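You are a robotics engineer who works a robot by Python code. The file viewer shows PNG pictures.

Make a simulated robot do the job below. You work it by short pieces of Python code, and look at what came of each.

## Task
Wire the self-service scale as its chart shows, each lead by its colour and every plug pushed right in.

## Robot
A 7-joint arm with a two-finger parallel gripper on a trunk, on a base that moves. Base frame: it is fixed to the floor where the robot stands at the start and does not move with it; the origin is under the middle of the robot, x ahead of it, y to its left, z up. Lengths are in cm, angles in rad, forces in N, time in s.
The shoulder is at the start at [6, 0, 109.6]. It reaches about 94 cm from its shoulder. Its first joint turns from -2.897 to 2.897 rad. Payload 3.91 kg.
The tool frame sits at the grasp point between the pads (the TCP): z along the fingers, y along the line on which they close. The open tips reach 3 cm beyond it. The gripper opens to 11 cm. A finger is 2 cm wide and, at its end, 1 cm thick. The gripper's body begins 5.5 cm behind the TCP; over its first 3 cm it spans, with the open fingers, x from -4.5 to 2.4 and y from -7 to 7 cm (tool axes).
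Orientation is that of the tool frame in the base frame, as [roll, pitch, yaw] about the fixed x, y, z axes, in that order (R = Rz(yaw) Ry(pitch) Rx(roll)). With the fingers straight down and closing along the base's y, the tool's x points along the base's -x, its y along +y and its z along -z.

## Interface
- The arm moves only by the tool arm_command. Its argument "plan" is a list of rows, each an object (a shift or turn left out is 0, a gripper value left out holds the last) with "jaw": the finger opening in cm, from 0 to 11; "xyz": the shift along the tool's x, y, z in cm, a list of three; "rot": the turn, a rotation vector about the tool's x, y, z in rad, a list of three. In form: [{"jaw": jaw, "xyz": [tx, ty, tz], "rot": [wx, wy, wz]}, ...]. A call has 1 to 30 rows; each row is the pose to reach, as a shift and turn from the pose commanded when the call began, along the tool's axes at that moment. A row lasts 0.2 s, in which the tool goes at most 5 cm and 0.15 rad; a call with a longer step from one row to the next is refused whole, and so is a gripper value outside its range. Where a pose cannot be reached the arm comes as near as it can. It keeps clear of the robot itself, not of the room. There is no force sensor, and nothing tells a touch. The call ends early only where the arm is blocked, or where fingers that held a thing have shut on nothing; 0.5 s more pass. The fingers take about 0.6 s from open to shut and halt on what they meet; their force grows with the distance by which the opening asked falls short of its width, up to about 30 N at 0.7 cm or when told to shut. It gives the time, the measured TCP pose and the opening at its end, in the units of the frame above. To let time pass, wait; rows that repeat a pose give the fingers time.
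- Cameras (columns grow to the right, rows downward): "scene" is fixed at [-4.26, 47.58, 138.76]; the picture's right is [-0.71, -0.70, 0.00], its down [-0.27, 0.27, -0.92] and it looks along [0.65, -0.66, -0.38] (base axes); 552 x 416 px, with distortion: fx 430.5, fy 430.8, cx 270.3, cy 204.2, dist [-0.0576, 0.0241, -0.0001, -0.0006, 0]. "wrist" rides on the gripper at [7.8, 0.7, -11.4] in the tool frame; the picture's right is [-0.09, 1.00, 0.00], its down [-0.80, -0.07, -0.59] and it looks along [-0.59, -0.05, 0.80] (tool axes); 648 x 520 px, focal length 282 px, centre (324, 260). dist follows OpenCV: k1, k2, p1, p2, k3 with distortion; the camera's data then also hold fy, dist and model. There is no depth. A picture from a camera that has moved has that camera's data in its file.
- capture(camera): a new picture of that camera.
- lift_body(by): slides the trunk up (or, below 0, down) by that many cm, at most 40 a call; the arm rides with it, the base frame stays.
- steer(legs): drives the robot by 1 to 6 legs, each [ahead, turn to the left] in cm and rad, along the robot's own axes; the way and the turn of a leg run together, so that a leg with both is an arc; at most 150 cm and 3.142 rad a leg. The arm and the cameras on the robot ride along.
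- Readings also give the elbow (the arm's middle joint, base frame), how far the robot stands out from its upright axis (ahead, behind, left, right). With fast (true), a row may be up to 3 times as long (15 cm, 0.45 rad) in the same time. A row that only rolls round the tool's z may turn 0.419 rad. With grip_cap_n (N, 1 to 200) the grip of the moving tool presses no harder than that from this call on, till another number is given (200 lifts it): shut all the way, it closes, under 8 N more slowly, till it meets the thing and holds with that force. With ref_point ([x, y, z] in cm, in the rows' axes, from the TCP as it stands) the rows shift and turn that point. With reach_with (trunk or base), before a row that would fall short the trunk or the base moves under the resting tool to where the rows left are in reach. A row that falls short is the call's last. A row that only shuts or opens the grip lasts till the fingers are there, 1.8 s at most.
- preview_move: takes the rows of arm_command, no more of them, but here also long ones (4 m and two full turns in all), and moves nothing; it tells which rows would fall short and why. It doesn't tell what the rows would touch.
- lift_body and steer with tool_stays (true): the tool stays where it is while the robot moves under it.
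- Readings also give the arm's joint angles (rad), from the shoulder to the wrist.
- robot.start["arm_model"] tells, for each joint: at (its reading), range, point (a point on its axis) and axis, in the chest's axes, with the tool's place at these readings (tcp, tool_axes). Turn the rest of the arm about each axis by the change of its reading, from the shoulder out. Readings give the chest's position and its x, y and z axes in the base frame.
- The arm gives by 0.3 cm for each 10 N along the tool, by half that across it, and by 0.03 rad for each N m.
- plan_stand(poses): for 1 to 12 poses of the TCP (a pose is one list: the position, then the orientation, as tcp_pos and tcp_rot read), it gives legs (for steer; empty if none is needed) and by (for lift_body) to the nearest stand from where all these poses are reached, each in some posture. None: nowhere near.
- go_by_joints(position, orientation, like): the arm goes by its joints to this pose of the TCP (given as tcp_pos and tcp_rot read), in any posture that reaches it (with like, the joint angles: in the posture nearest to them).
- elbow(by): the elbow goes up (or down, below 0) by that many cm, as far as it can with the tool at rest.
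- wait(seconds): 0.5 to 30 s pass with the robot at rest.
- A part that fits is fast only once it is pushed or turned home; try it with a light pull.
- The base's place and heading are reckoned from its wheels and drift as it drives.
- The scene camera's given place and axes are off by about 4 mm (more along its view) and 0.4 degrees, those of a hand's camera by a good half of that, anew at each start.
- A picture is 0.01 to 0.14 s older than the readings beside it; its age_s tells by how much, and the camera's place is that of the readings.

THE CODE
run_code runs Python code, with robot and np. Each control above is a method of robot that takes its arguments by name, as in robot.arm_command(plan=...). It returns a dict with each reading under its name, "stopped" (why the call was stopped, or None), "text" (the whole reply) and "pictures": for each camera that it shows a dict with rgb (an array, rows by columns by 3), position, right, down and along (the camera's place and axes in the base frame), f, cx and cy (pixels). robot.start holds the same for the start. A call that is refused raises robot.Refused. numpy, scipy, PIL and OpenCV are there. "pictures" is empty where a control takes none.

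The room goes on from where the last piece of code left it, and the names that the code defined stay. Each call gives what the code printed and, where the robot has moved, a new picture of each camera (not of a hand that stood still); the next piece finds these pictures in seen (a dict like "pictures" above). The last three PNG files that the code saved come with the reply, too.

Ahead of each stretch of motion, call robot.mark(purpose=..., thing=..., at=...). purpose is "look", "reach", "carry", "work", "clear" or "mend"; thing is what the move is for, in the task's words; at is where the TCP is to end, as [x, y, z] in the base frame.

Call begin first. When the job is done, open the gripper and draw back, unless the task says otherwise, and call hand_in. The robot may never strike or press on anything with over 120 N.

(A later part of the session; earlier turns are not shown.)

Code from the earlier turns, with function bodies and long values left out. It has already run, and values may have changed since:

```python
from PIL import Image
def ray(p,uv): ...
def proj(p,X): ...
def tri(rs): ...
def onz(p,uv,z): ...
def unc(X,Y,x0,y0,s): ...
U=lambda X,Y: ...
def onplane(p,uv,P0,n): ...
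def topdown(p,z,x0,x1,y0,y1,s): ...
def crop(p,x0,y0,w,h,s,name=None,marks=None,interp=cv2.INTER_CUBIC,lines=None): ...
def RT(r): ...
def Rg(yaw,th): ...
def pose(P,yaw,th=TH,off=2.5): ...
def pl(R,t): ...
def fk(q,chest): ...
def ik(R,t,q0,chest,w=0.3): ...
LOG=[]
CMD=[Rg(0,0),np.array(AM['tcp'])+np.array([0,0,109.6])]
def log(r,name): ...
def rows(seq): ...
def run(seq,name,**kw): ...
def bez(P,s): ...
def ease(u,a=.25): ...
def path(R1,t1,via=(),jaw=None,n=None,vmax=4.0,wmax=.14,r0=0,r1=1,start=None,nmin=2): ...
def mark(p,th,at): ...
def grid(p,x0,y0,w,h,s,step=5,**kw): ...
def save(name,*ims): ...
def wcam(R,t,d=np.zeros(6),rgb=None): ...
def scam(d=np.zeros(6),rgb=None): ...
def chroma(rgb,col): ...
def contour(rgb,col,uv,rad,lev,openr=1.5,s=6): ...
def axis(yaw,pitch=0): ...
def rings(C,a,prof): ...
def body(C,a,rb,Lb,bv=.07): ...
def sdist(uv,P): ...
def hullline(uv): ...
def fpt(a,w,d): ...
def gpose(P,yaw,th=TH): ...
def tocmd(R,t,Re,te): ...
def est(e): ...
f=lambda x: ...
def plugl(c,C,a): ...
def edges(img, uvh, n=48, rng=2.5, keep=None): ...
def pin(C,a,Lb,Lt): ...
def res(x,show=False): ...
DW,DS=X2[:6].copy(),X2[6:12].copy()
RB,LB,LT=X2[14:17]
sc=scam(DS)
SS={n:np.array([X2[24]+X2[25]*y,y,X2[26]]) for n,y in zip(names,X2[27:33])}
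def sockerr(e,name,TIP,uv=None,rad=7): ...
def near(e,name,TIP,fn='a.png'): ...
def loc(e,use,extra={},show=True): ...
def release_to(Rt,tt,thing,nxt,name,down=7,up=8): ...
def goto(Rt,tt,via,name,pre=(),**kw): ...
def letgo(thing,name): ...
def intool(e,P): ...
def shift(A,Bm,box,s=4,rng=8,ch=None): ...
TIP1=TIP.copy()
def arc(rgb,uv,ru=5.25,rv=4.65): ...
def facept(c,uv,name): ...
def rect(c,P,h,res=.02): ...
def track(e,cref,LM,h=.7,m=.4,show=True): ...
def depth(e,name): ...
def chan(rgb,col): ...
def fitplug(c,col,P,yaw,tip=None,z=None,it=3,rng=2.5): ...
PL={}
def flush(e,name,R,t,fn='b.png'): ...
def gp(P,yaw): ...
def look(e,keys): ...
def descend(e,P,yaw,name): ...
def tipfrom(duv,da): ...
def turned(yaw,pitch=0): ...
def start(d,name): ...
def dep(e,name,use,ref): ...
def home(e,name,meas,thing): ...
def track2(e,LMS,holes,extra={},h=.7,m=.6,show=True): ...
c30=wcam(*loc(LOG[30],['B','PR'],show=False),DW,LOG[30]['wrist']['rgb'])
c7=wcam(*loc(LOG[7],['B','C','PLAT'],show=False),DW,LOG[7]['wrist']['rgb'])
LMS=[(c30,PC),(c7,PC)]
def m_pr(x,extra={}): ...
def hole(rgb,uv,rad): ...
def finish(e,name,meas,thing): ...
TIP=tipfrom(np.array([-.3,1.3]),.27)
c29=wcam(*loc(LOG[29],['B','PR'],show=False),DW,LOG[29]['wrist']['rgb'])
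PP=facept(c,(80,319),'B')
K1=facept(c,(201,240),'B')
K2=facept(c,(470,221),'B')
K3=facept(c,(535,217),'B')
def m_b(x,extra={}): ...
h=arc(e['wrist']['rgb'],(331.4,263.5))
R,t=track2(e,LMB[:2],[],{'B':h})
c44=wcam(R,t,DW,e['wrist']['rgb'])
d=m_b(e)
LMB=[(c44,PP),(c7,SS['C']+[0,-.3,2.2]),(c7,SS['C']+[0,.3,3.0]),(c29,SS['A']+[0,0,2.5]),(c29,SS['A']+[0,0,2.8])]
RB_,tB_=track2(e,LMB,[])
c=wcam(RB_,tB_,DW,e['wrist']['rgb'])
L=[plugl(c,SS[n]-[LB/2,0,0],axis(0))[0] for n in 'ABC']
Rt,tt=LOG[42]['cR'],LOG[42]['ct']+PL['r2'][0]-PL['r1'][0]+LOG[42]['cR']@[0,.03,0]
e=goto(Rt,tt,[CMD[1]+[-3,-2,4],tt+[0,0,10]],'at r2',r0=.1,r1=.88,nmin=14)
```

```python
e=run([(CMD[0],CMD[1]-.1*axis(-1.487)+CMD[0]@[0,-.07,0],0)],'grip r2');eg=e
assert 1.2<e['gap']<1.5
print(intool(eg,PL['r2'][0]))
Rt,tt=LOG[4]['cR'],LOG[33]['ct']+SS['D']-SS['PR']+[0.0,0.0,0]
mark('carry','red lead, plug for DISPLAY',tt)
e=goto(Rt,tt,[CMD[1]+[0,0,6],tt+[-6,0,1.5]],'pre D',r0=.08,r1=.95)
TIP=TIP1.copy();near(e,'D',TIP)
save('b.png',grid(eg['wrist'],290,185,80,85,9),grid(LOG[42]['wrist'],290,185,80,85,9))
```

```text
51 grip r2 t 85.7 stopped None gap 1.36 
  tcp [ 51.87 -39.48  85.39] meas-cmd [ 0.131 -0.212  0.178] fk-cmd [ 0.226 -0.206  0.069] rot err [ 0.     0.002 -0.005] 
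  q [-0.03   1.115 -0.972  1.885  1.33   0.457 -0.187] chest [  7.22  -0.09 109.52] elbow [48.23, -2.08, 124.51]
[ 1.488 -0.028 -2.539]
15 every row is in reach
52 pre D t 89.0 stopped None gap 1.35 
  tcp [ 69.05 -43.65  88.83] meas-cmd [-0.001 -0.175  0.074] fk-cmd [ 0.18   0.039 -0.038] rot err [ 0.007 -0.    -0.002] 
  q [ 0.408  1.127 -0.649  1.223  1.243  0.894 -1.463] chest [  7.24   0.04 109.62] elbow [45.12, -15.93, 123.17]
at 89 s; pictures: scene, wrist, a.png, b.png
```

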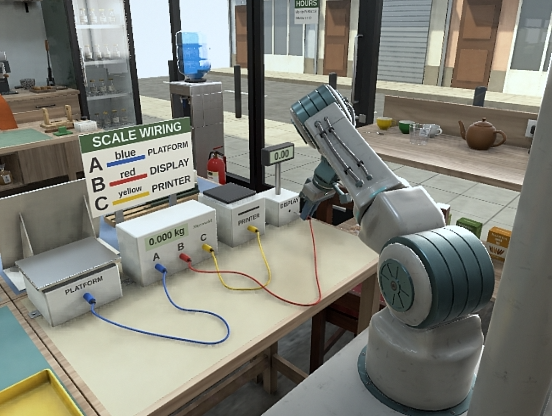

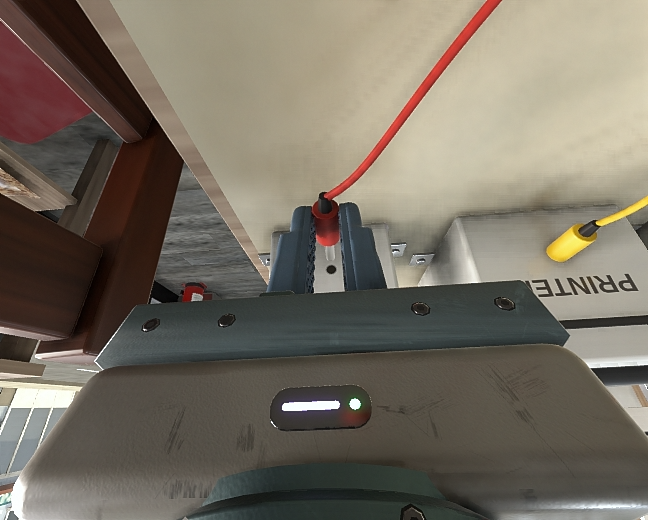

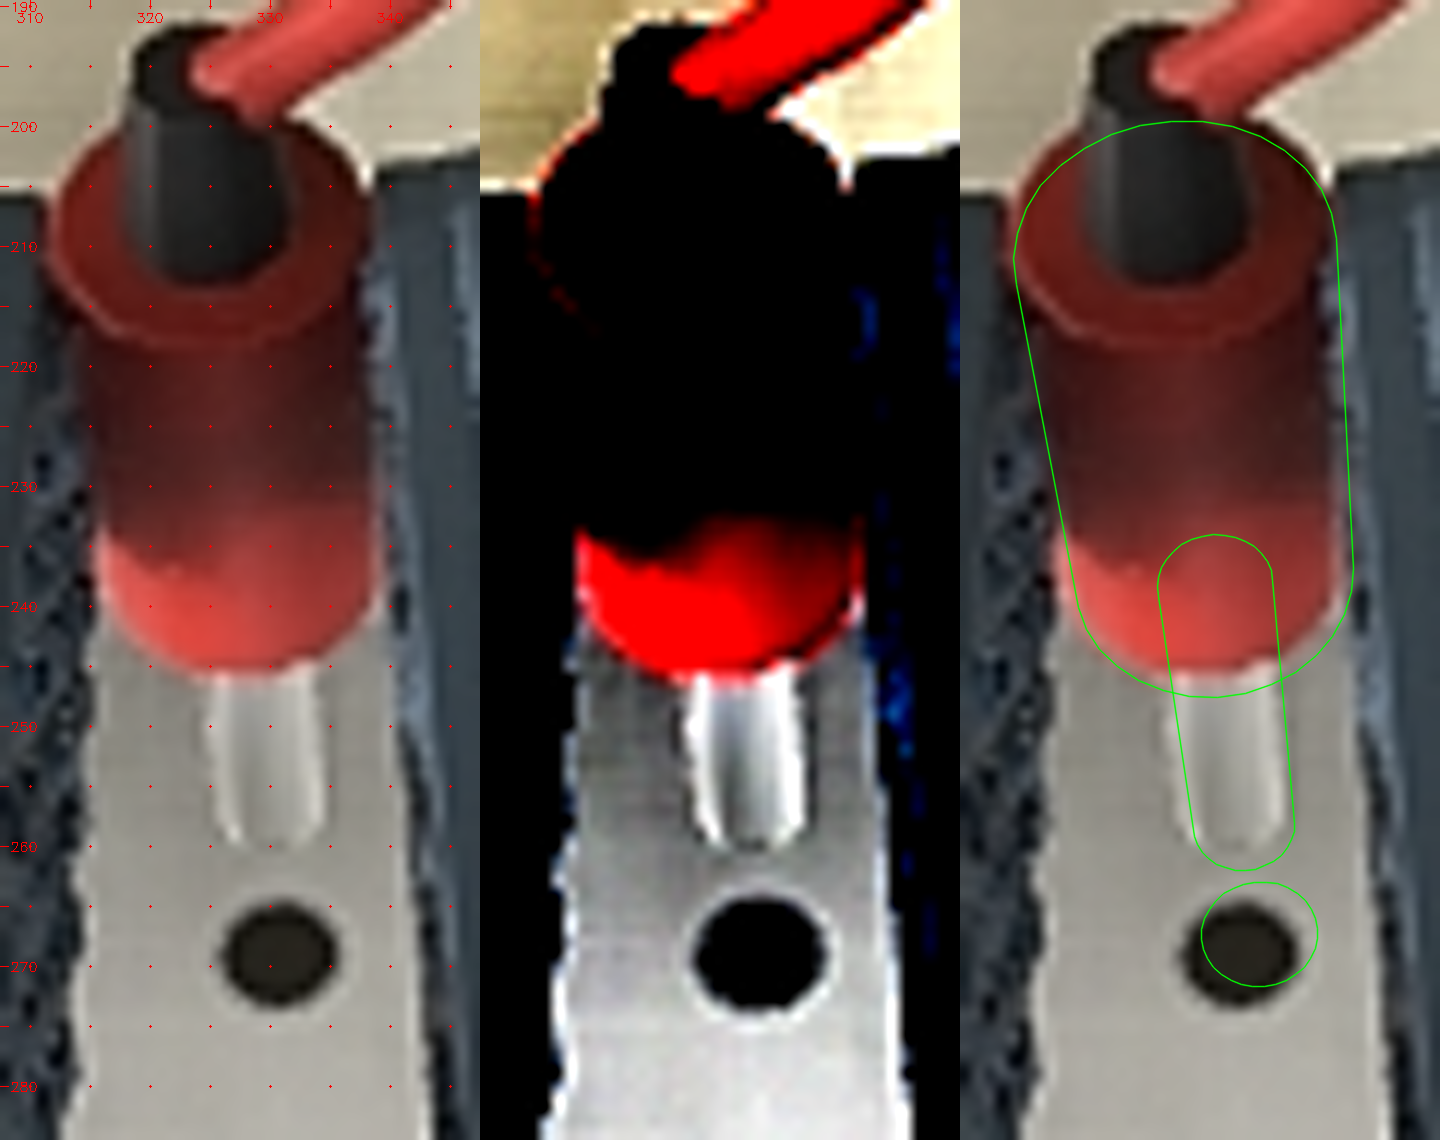

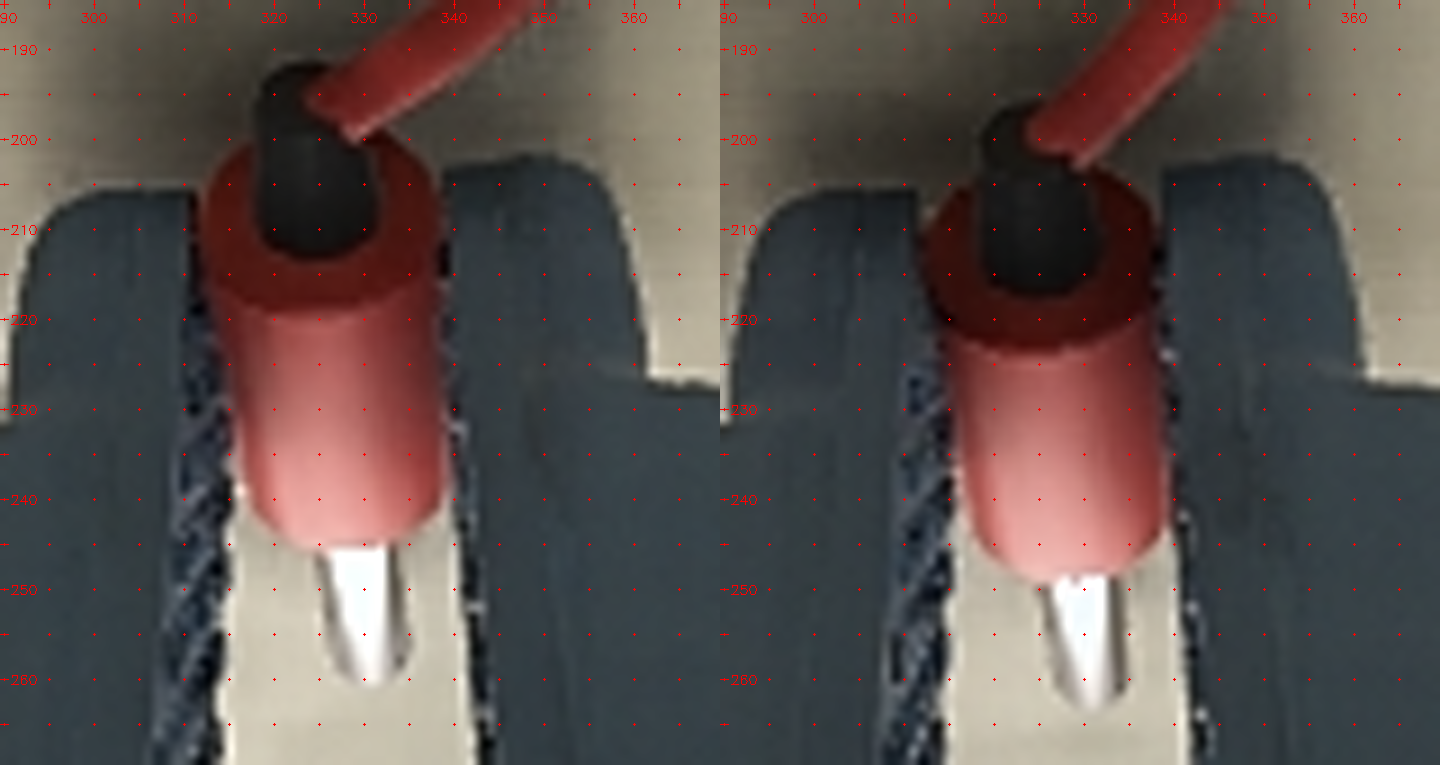

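```python
TIP=tipfrom(np.array([-.8,-1.75]),-.08)
c=wcam(*est(e),DW,e['wrist']['rgb']);Q=[facept(c,uv,'D') for uv in[(558,288),(580,286),(622,282)]]
c39=wcam(*track2(LOG[39],LMS,['D'],h=1.2,show=False),DW,LOG[39]['wrist']['rgb'])
ds_=[]
for cr in(c29,c30,c39):
    R,t=track2(e,[(cr,P) for P in Q],['D']);ds_.append(SS['D']-(R@TIP+t));print(ds_[-1])
LMD=[(c29,Q[0]),(c29,Q[1]),(c30,Q[0]),(c30,Q[1])]
d=np.mean(ds_[:2],0)+[0,0,.03]
Rn,tn=turned(.006)
print(robot.preview_move(plan=rows(path(Rn,tn+d+[3.9,0,0],n=5)))['text'])
if np.ptp(ds_,axis=0).max()<.2:
    mark('work','red lead, push plug into DISPLAY',tn+d+[2.83,0,0])
    e=run(path(Rn,tn+d-[.5,0,0],n=3),'mouth D');near(e,'D',TIP)
```

```text
ncc [0.983 0.983 0.98  1.   ] delta [-0.097  0.161 -0.094] [-1.093  0.024 -2.114] res [ 1.3 -0.5  0.  -0.4 -0.7  0.9 -0.2  0.1]
[ 2.039 -0.092 -0.045]
 ncc [0.971 0.982 0.978 1.   ] delta [-0.113  0.168 -0.082] [-0.969  0.179 -2.993] res [ 1.4 -0.1  0.1  0.  -1.1  0.1 -0.2 -0.1]
[ 2.056 -0.094 -0.057]
 ncc [0.985 0.985 1.   ] delta [-0.006  0.142 -0.131] [ 0.003  0.34  -0.822] res [ 0.8  0.6 -0.8 -0.5 -0.  -0.1]
[ 1.949 -0.083 -0.007]
every row is in reach
53 mouth D t 90.1 stopped None gap 1.35 
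  tcp [ 70.65 -43.84  88.73] meas-cmd [ 0.052 -0.238 -0.004] fk-cmd [ 0.13  -0.011 -0.012] rot err [-0.001  0.006 -0.001] 
  q [ 0.407  1.159 -0.658  1.148  1.216  0.908 -1.405] chest [  7.23   0.05 109.62] elbow [45.28, -16.42, 122.08]
at 90 s; pictures: scene, wrist, a.png
```

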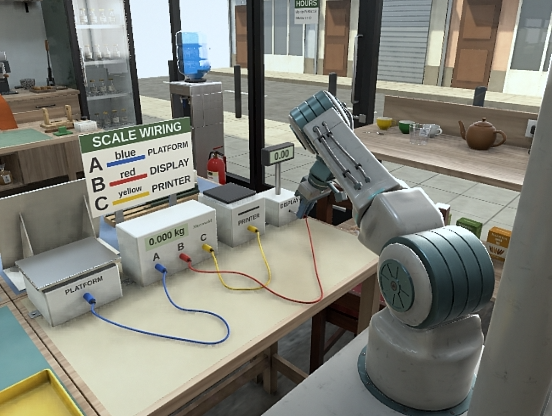

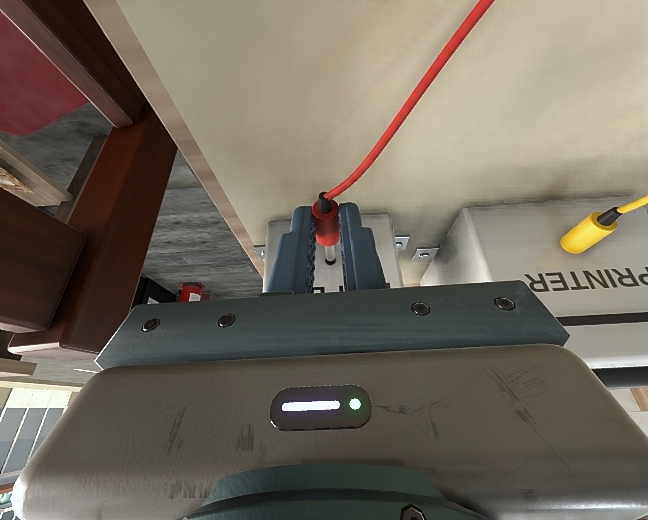

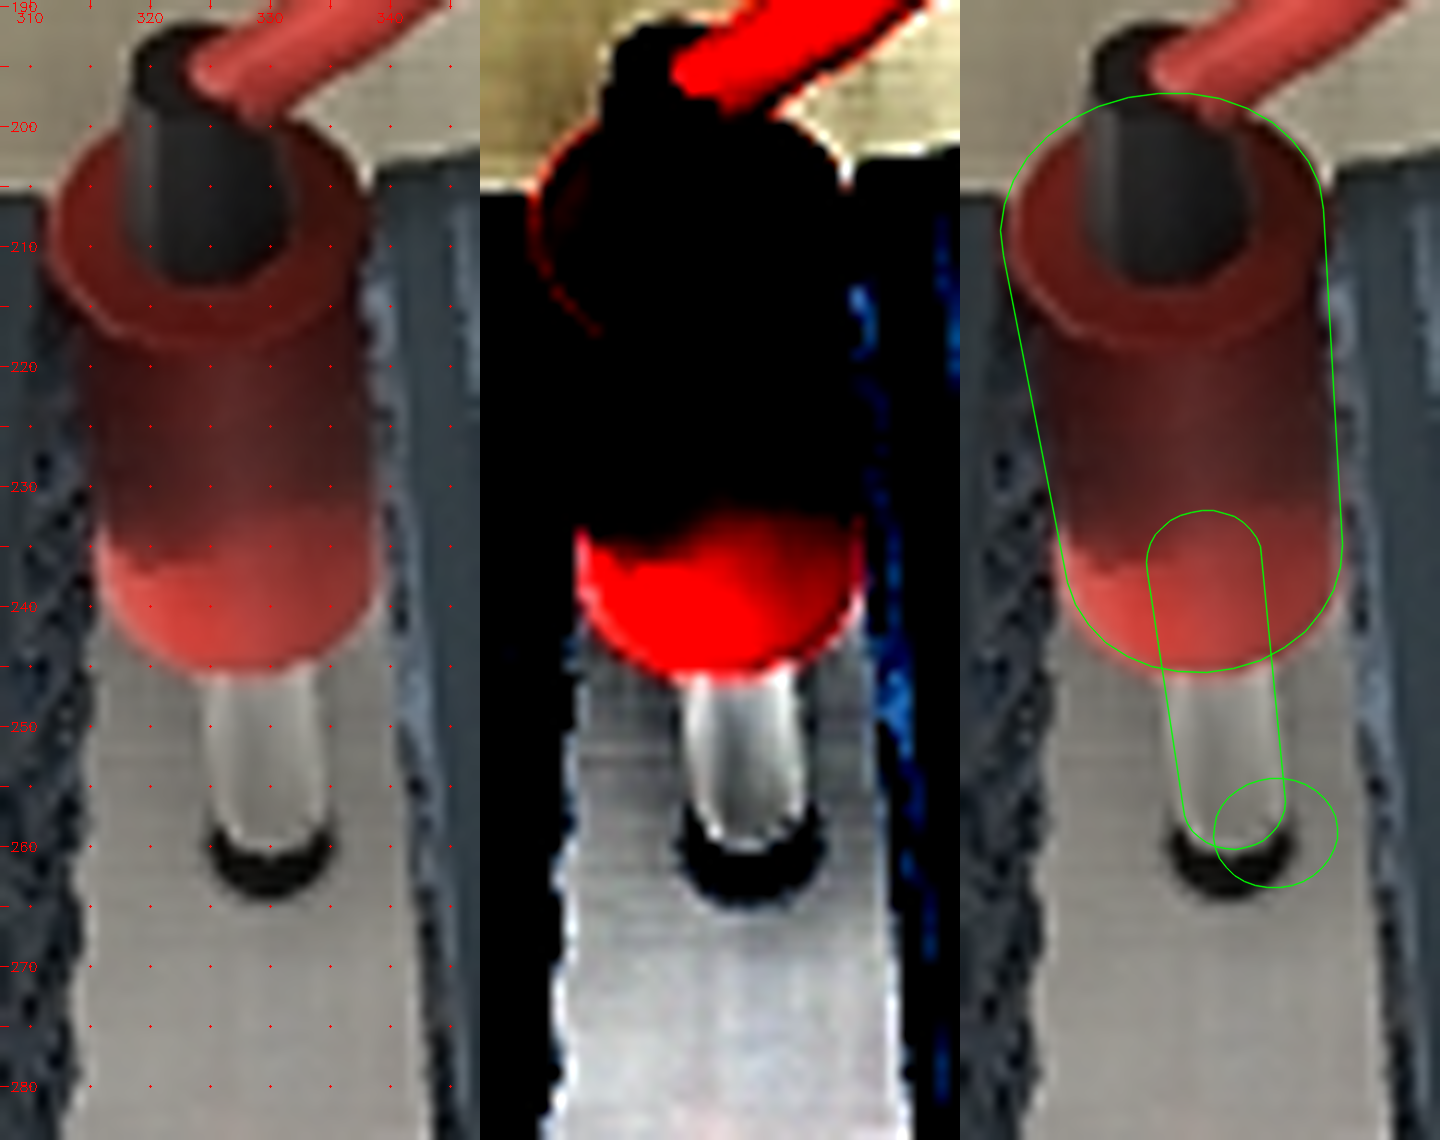

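```python
h=arc(e['wrist']['rgb'],(330,259.8));R,t=track2(e,LMD,[],{'D':h});d=SS['D']-(R@TIP+t);print(d)
c53=wcam(R,t,DW,e['wrist']['rgb'])
LMD2=[(c53,Q[0]),(c53,Q[1])]+[(c53,facept(c53,uv,'D')) for uv in[(465,208),(388,214),(545,281)]]
def m_d(x,extra={}):
    R,t=track2(x,LMD2,[],extra);d=SS['D']-(R@TIP+t)
    print(' socket-tip',d,'pose-cmd',t-x['ct'],'slip',shift(LOG[52]['wrist']['rgb'],x['wrist']['rgb'],(315,200,335,220))[0]);return d
e=start(d,'D');d=m_d(e)
```

```text
arc [329.973 259.988] 0.11
 ncc [0.981 0.983 0.97  0.979 1.   ] delta [-0.034  0.288 -0.05 ] [-0.12   0.117 -0.87 ] res [ 1.3 -0.1  0.   0.   0.1  0.  -1.3  0.1 -0.  -0.1]
[ 0.49  -0.058 -0.046]
54 start D t 90.9 stopped None gap 1.35 
  tcp [ 71.52 -43.77  88.79] meas-cmd [ 0.012 -0.11   0.102] fk-cmd [0.193 0.146 0.022] rot err [0.001 0.003 0.001] 
  q [ 0.408  1.176 -0.658  1.108  1.21   0.916 -1.375] chest [  7.24   0.05 109.63] elbow [45.44, -16.45, 121.51]
 ncc [0.988 0.992 0.917 0.892 0.977] delta [-0.096  0.174 -0.091] [-1.085  1.654  0.467] res [-0.7 -0.2  0.1 -0.1 -0.1 -1.   0.2  0.3  0.5  0.9]
 socket-tip [-0.415 -0.061  0.007] pose-cmd [-0.123  0.33  -0.089] slip [ 0.059 -0.05 ]
at 91 s; pictures: scene, wrist, a.png
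```

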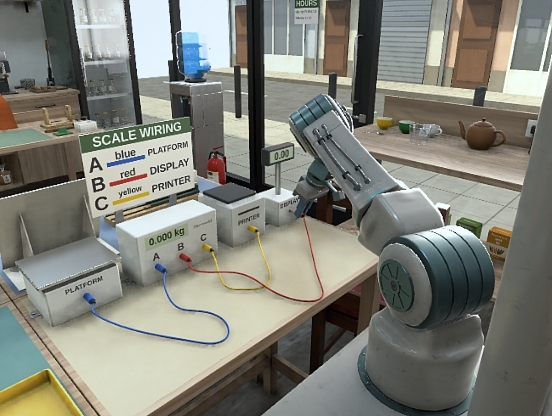

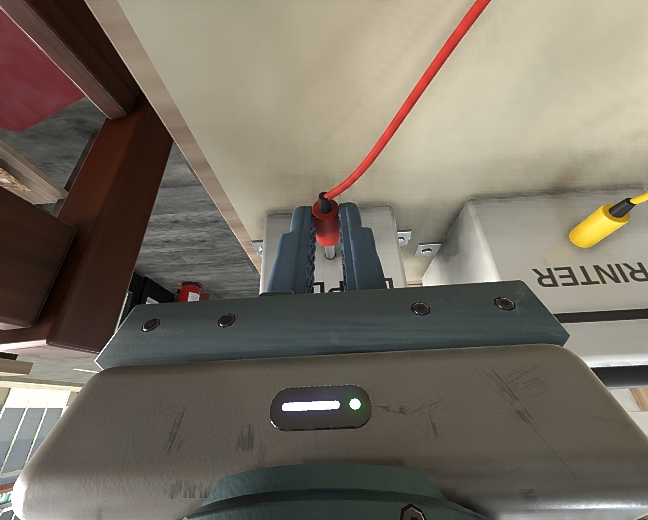

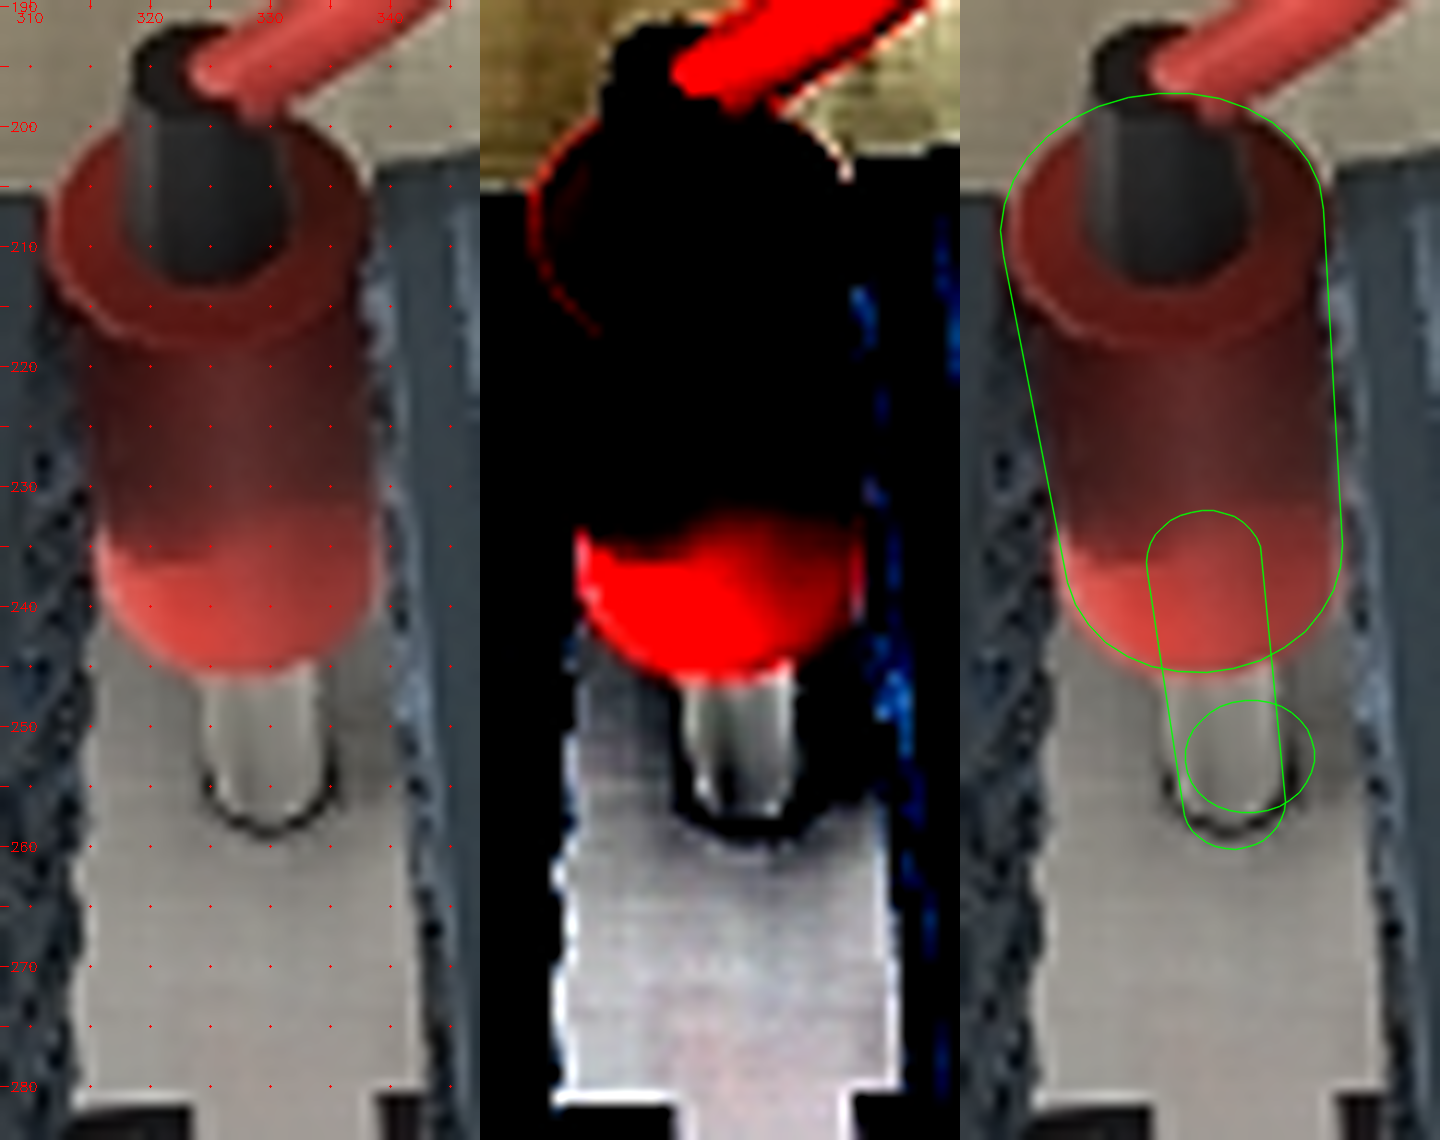

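```python
e=run(path(CMD[0],CMD[1]+[2.83+d[0]+.8,0,0],n=7),'home D')
e=finish(e,'D',m_d,'red lead, light pull on the plug in DISPLAY')
```

```text
55 home D t 92.5 stopped None gap 1.35 
  tcp [ 73.94 -43.81  88.97] meas-cmd [-0.783 -0.15   0.282] fk-cmd [-0.602  0.046  0.045] rot err [0.003 0.015 0.001] 
  q [ 0.419  1.243 -0.674  0.948  1.162  0.962 -1.25 ] chest [  7.04   0.06 109.72] elbow [45.86, -17.13, 119.0]
 ncc [0.979 0.9   0.974] delta [-0.313  0.15   0.075] [ 0.838  1.646 -0.617] res [-0.5 -0.1  0.  -0.3  0.6  0.4]
 socket-tip [-2.775  0.047 -0.001] pose-cmd [-0.936  0.197  0.01 ] slip [-0.058 -0.125]
56 press D t 93.1 stopped None gap 1.35 
  tcp [ 73.95 -43.82  88.97] meas-cmd [-0.973 -0.16   0.282] fk-cmd [-0.78   0.062  0.004] rot err [0.004 0.022 0.003] 
  q [ 0.412  1.253 -0.698  0.939  1.178  0.977 -1.243] chest [  7.02   0.07 109.72] elbow [45.99, -17.3, 118.87]
 ncc [0.978 0.882 0.972] delta [-0.333  0.171  0.079] [ 1.918  1.392 -0.623] res [-0.3  0.5  0.  -0.3  0.3 -0.2]
 socket-tip [-2.784  0.024  0.064] pose-cmd [-1.113  0.223 -0.027] slip [-0.081 -0.162]
57 pull D t 94.0 stopped None gap 1.35 
  tcp [ 73.82 -43.76  88.62] meas-cmd [ 0.063 -0.1   -0.068] fk-cmd [ 0.15  -0.178  0.012] rot err [-0.005 -0.001 -0.003] 
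  q [ 0.408  1.229 -0.682  0.995  1.203  0.937 -1.292] chest [  7.18  -0.07 109.66] elbow [45.99, -16.95, 119.44]
 ncc [0.981 0.904 0.98 ] delta [-0.033  0.333 -0.052] [ 0.423  0.593 -0.208] res [-0.1 -0.   0.1 -0.1  0.1  0.1]
 socket-tip [-2.755  0.033 -0.017] pose-cmd [-0.043  0.284 -0.09 ] slip [-0.097 -0.214]
at 94 s; pictures: scene, wrist, a.png
```

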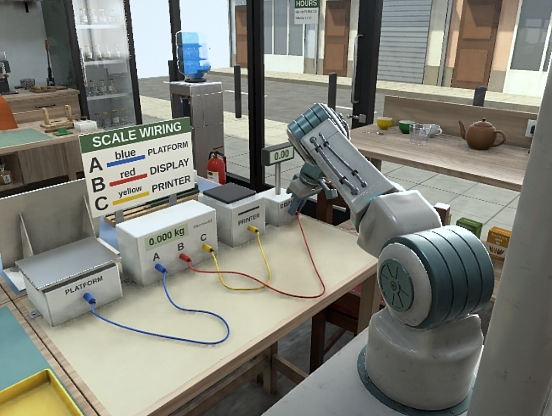

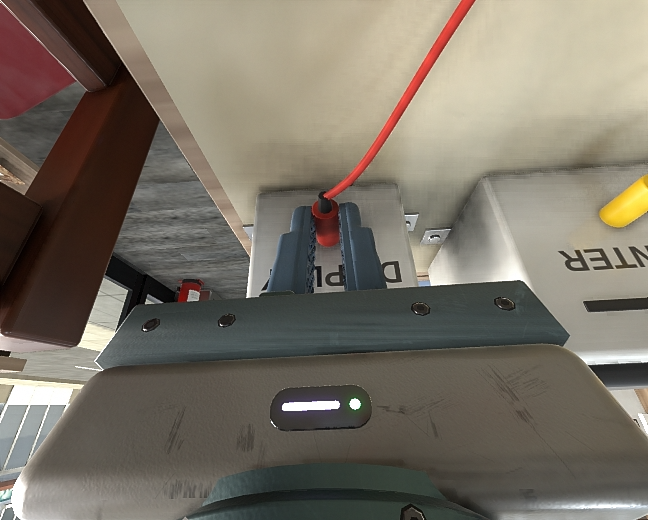

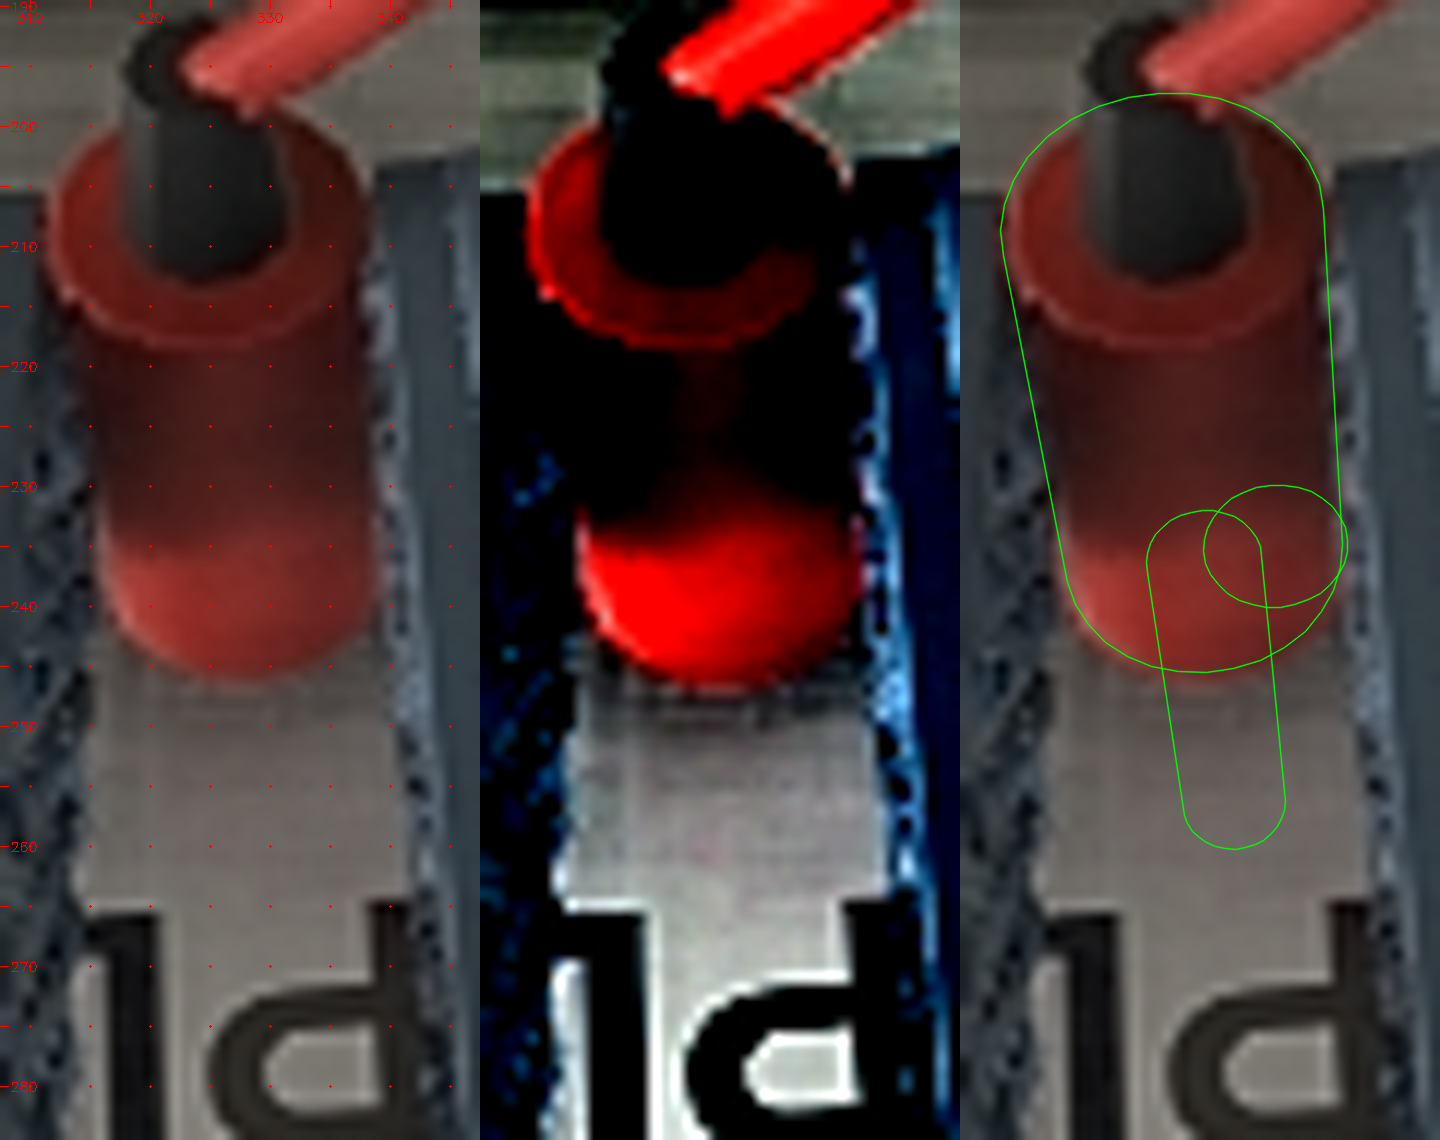

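```python
e=letgo('red lead, plug in DISPLAY','off D');flush(e,'D',*track2(e,LMD2,[]))
tt=CMD[1]+[-13,6,13]
mark('clear','the wired scale',tt)
e=goto(CMD[0],tt,[CMD[1]+[-3,0,5]],'clear',nmin=8)
L=[plugl(sc,SS[n]-[LB/2,0,0],axis(0))[0] for n in SS]
Image.fromarray(np.vstack([crop(e['scene'],60,195,250,120,6),crop(e['scene'],60,195,250,120,6,lines=L)])).save('a.png')
```

```text
58 off D t 95.8 stopped None gap 3.17 
  tcp [ 71.54 -43.74  91.85] meas-cmd [-0.017 -0.08  -0.038] fk-cmd [0.049 0.135 0.043] rot err [-0.003 -0.001 -0.003] 
  q [ 0.394  1.129 -0.681  1.121  1.189  0.942 -1.349] chest [  7.13   0.02 109.76] elbow [45.08, -15.79, 123.33]
 ncc [0.977 0.986 0.872 0.822 0.973] delta [-0.098  0.196 -0.096] [-0.624  1.221  1.321] res [-0.5 -0.   0.   0.1  0.4 -0.6 -0.2  0.5  0.3 -0.1]
8 every row is in reach
59 clear t 97.8 stopped None gap 3.17 
  tcp [ 58.57 -37.74 104.81] meas-cmd [ 0.013 -0.08  -0.078] fk-cmd [ 0.067 -0.066 -0.109] rot err [-0.005 -0.003 -0.004] 
  q [ 0.22   0.656 -0.831  1.693  1.084  0.951 -1.534] chest [  7.24  -0.04 109.5 ] elbow [36.85, -8.08, 137.91]
at 98 s; pictures: scene, wrist, b.png, a.png
```

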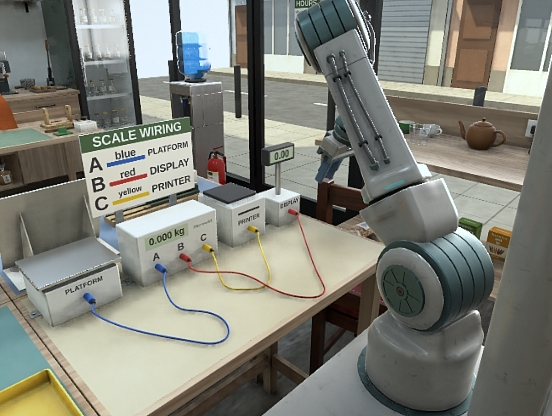

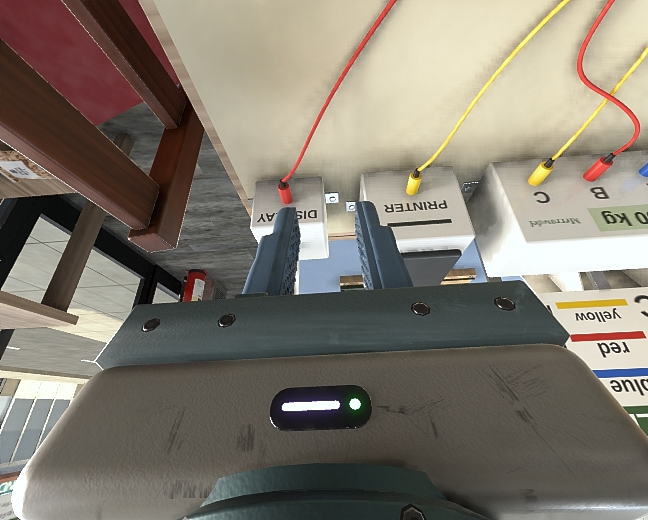

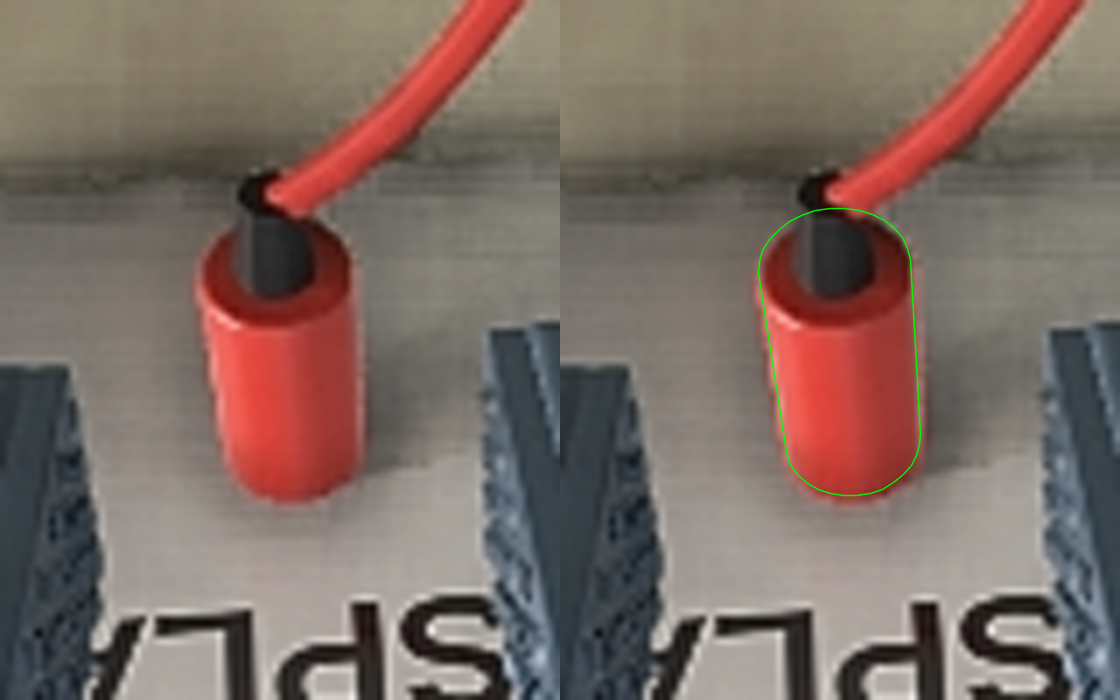

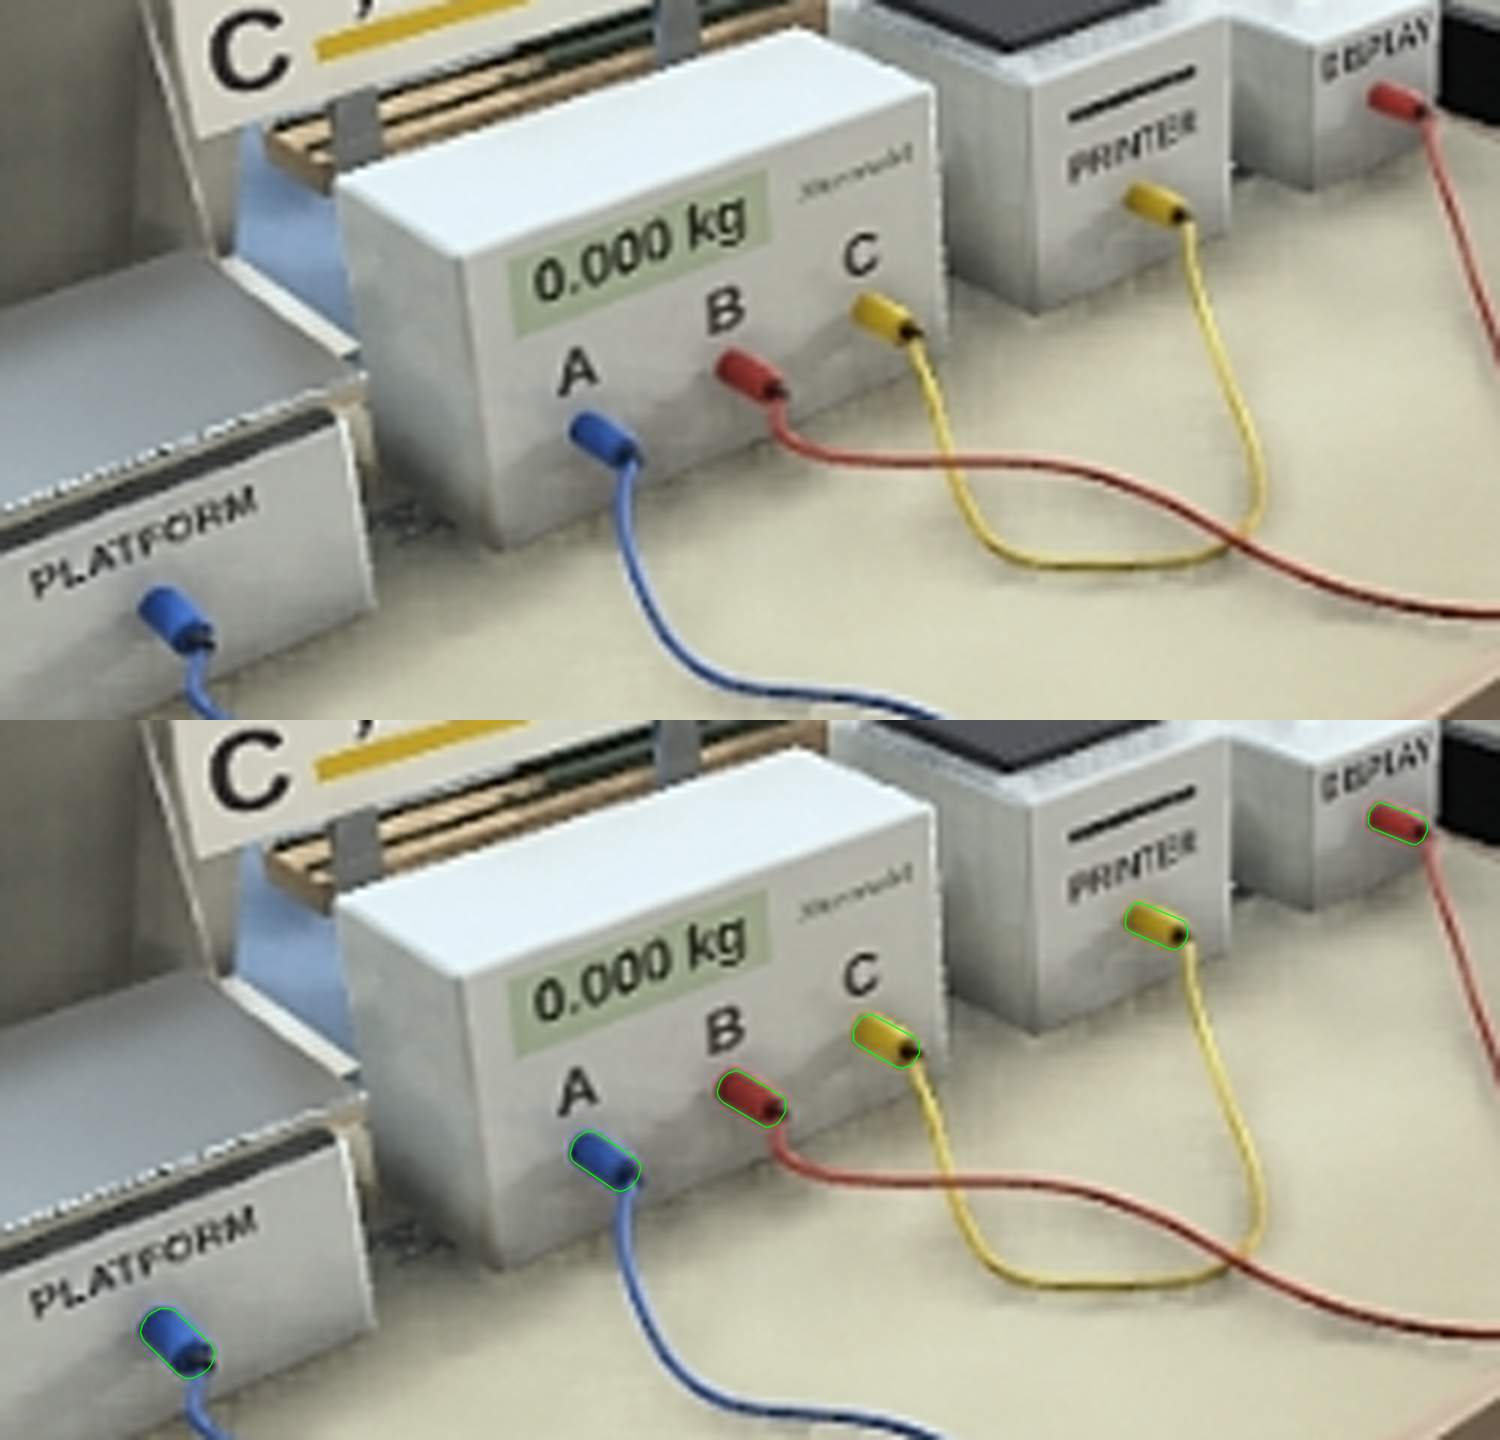

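Request:
hand_in()

```text
Handed in.
```

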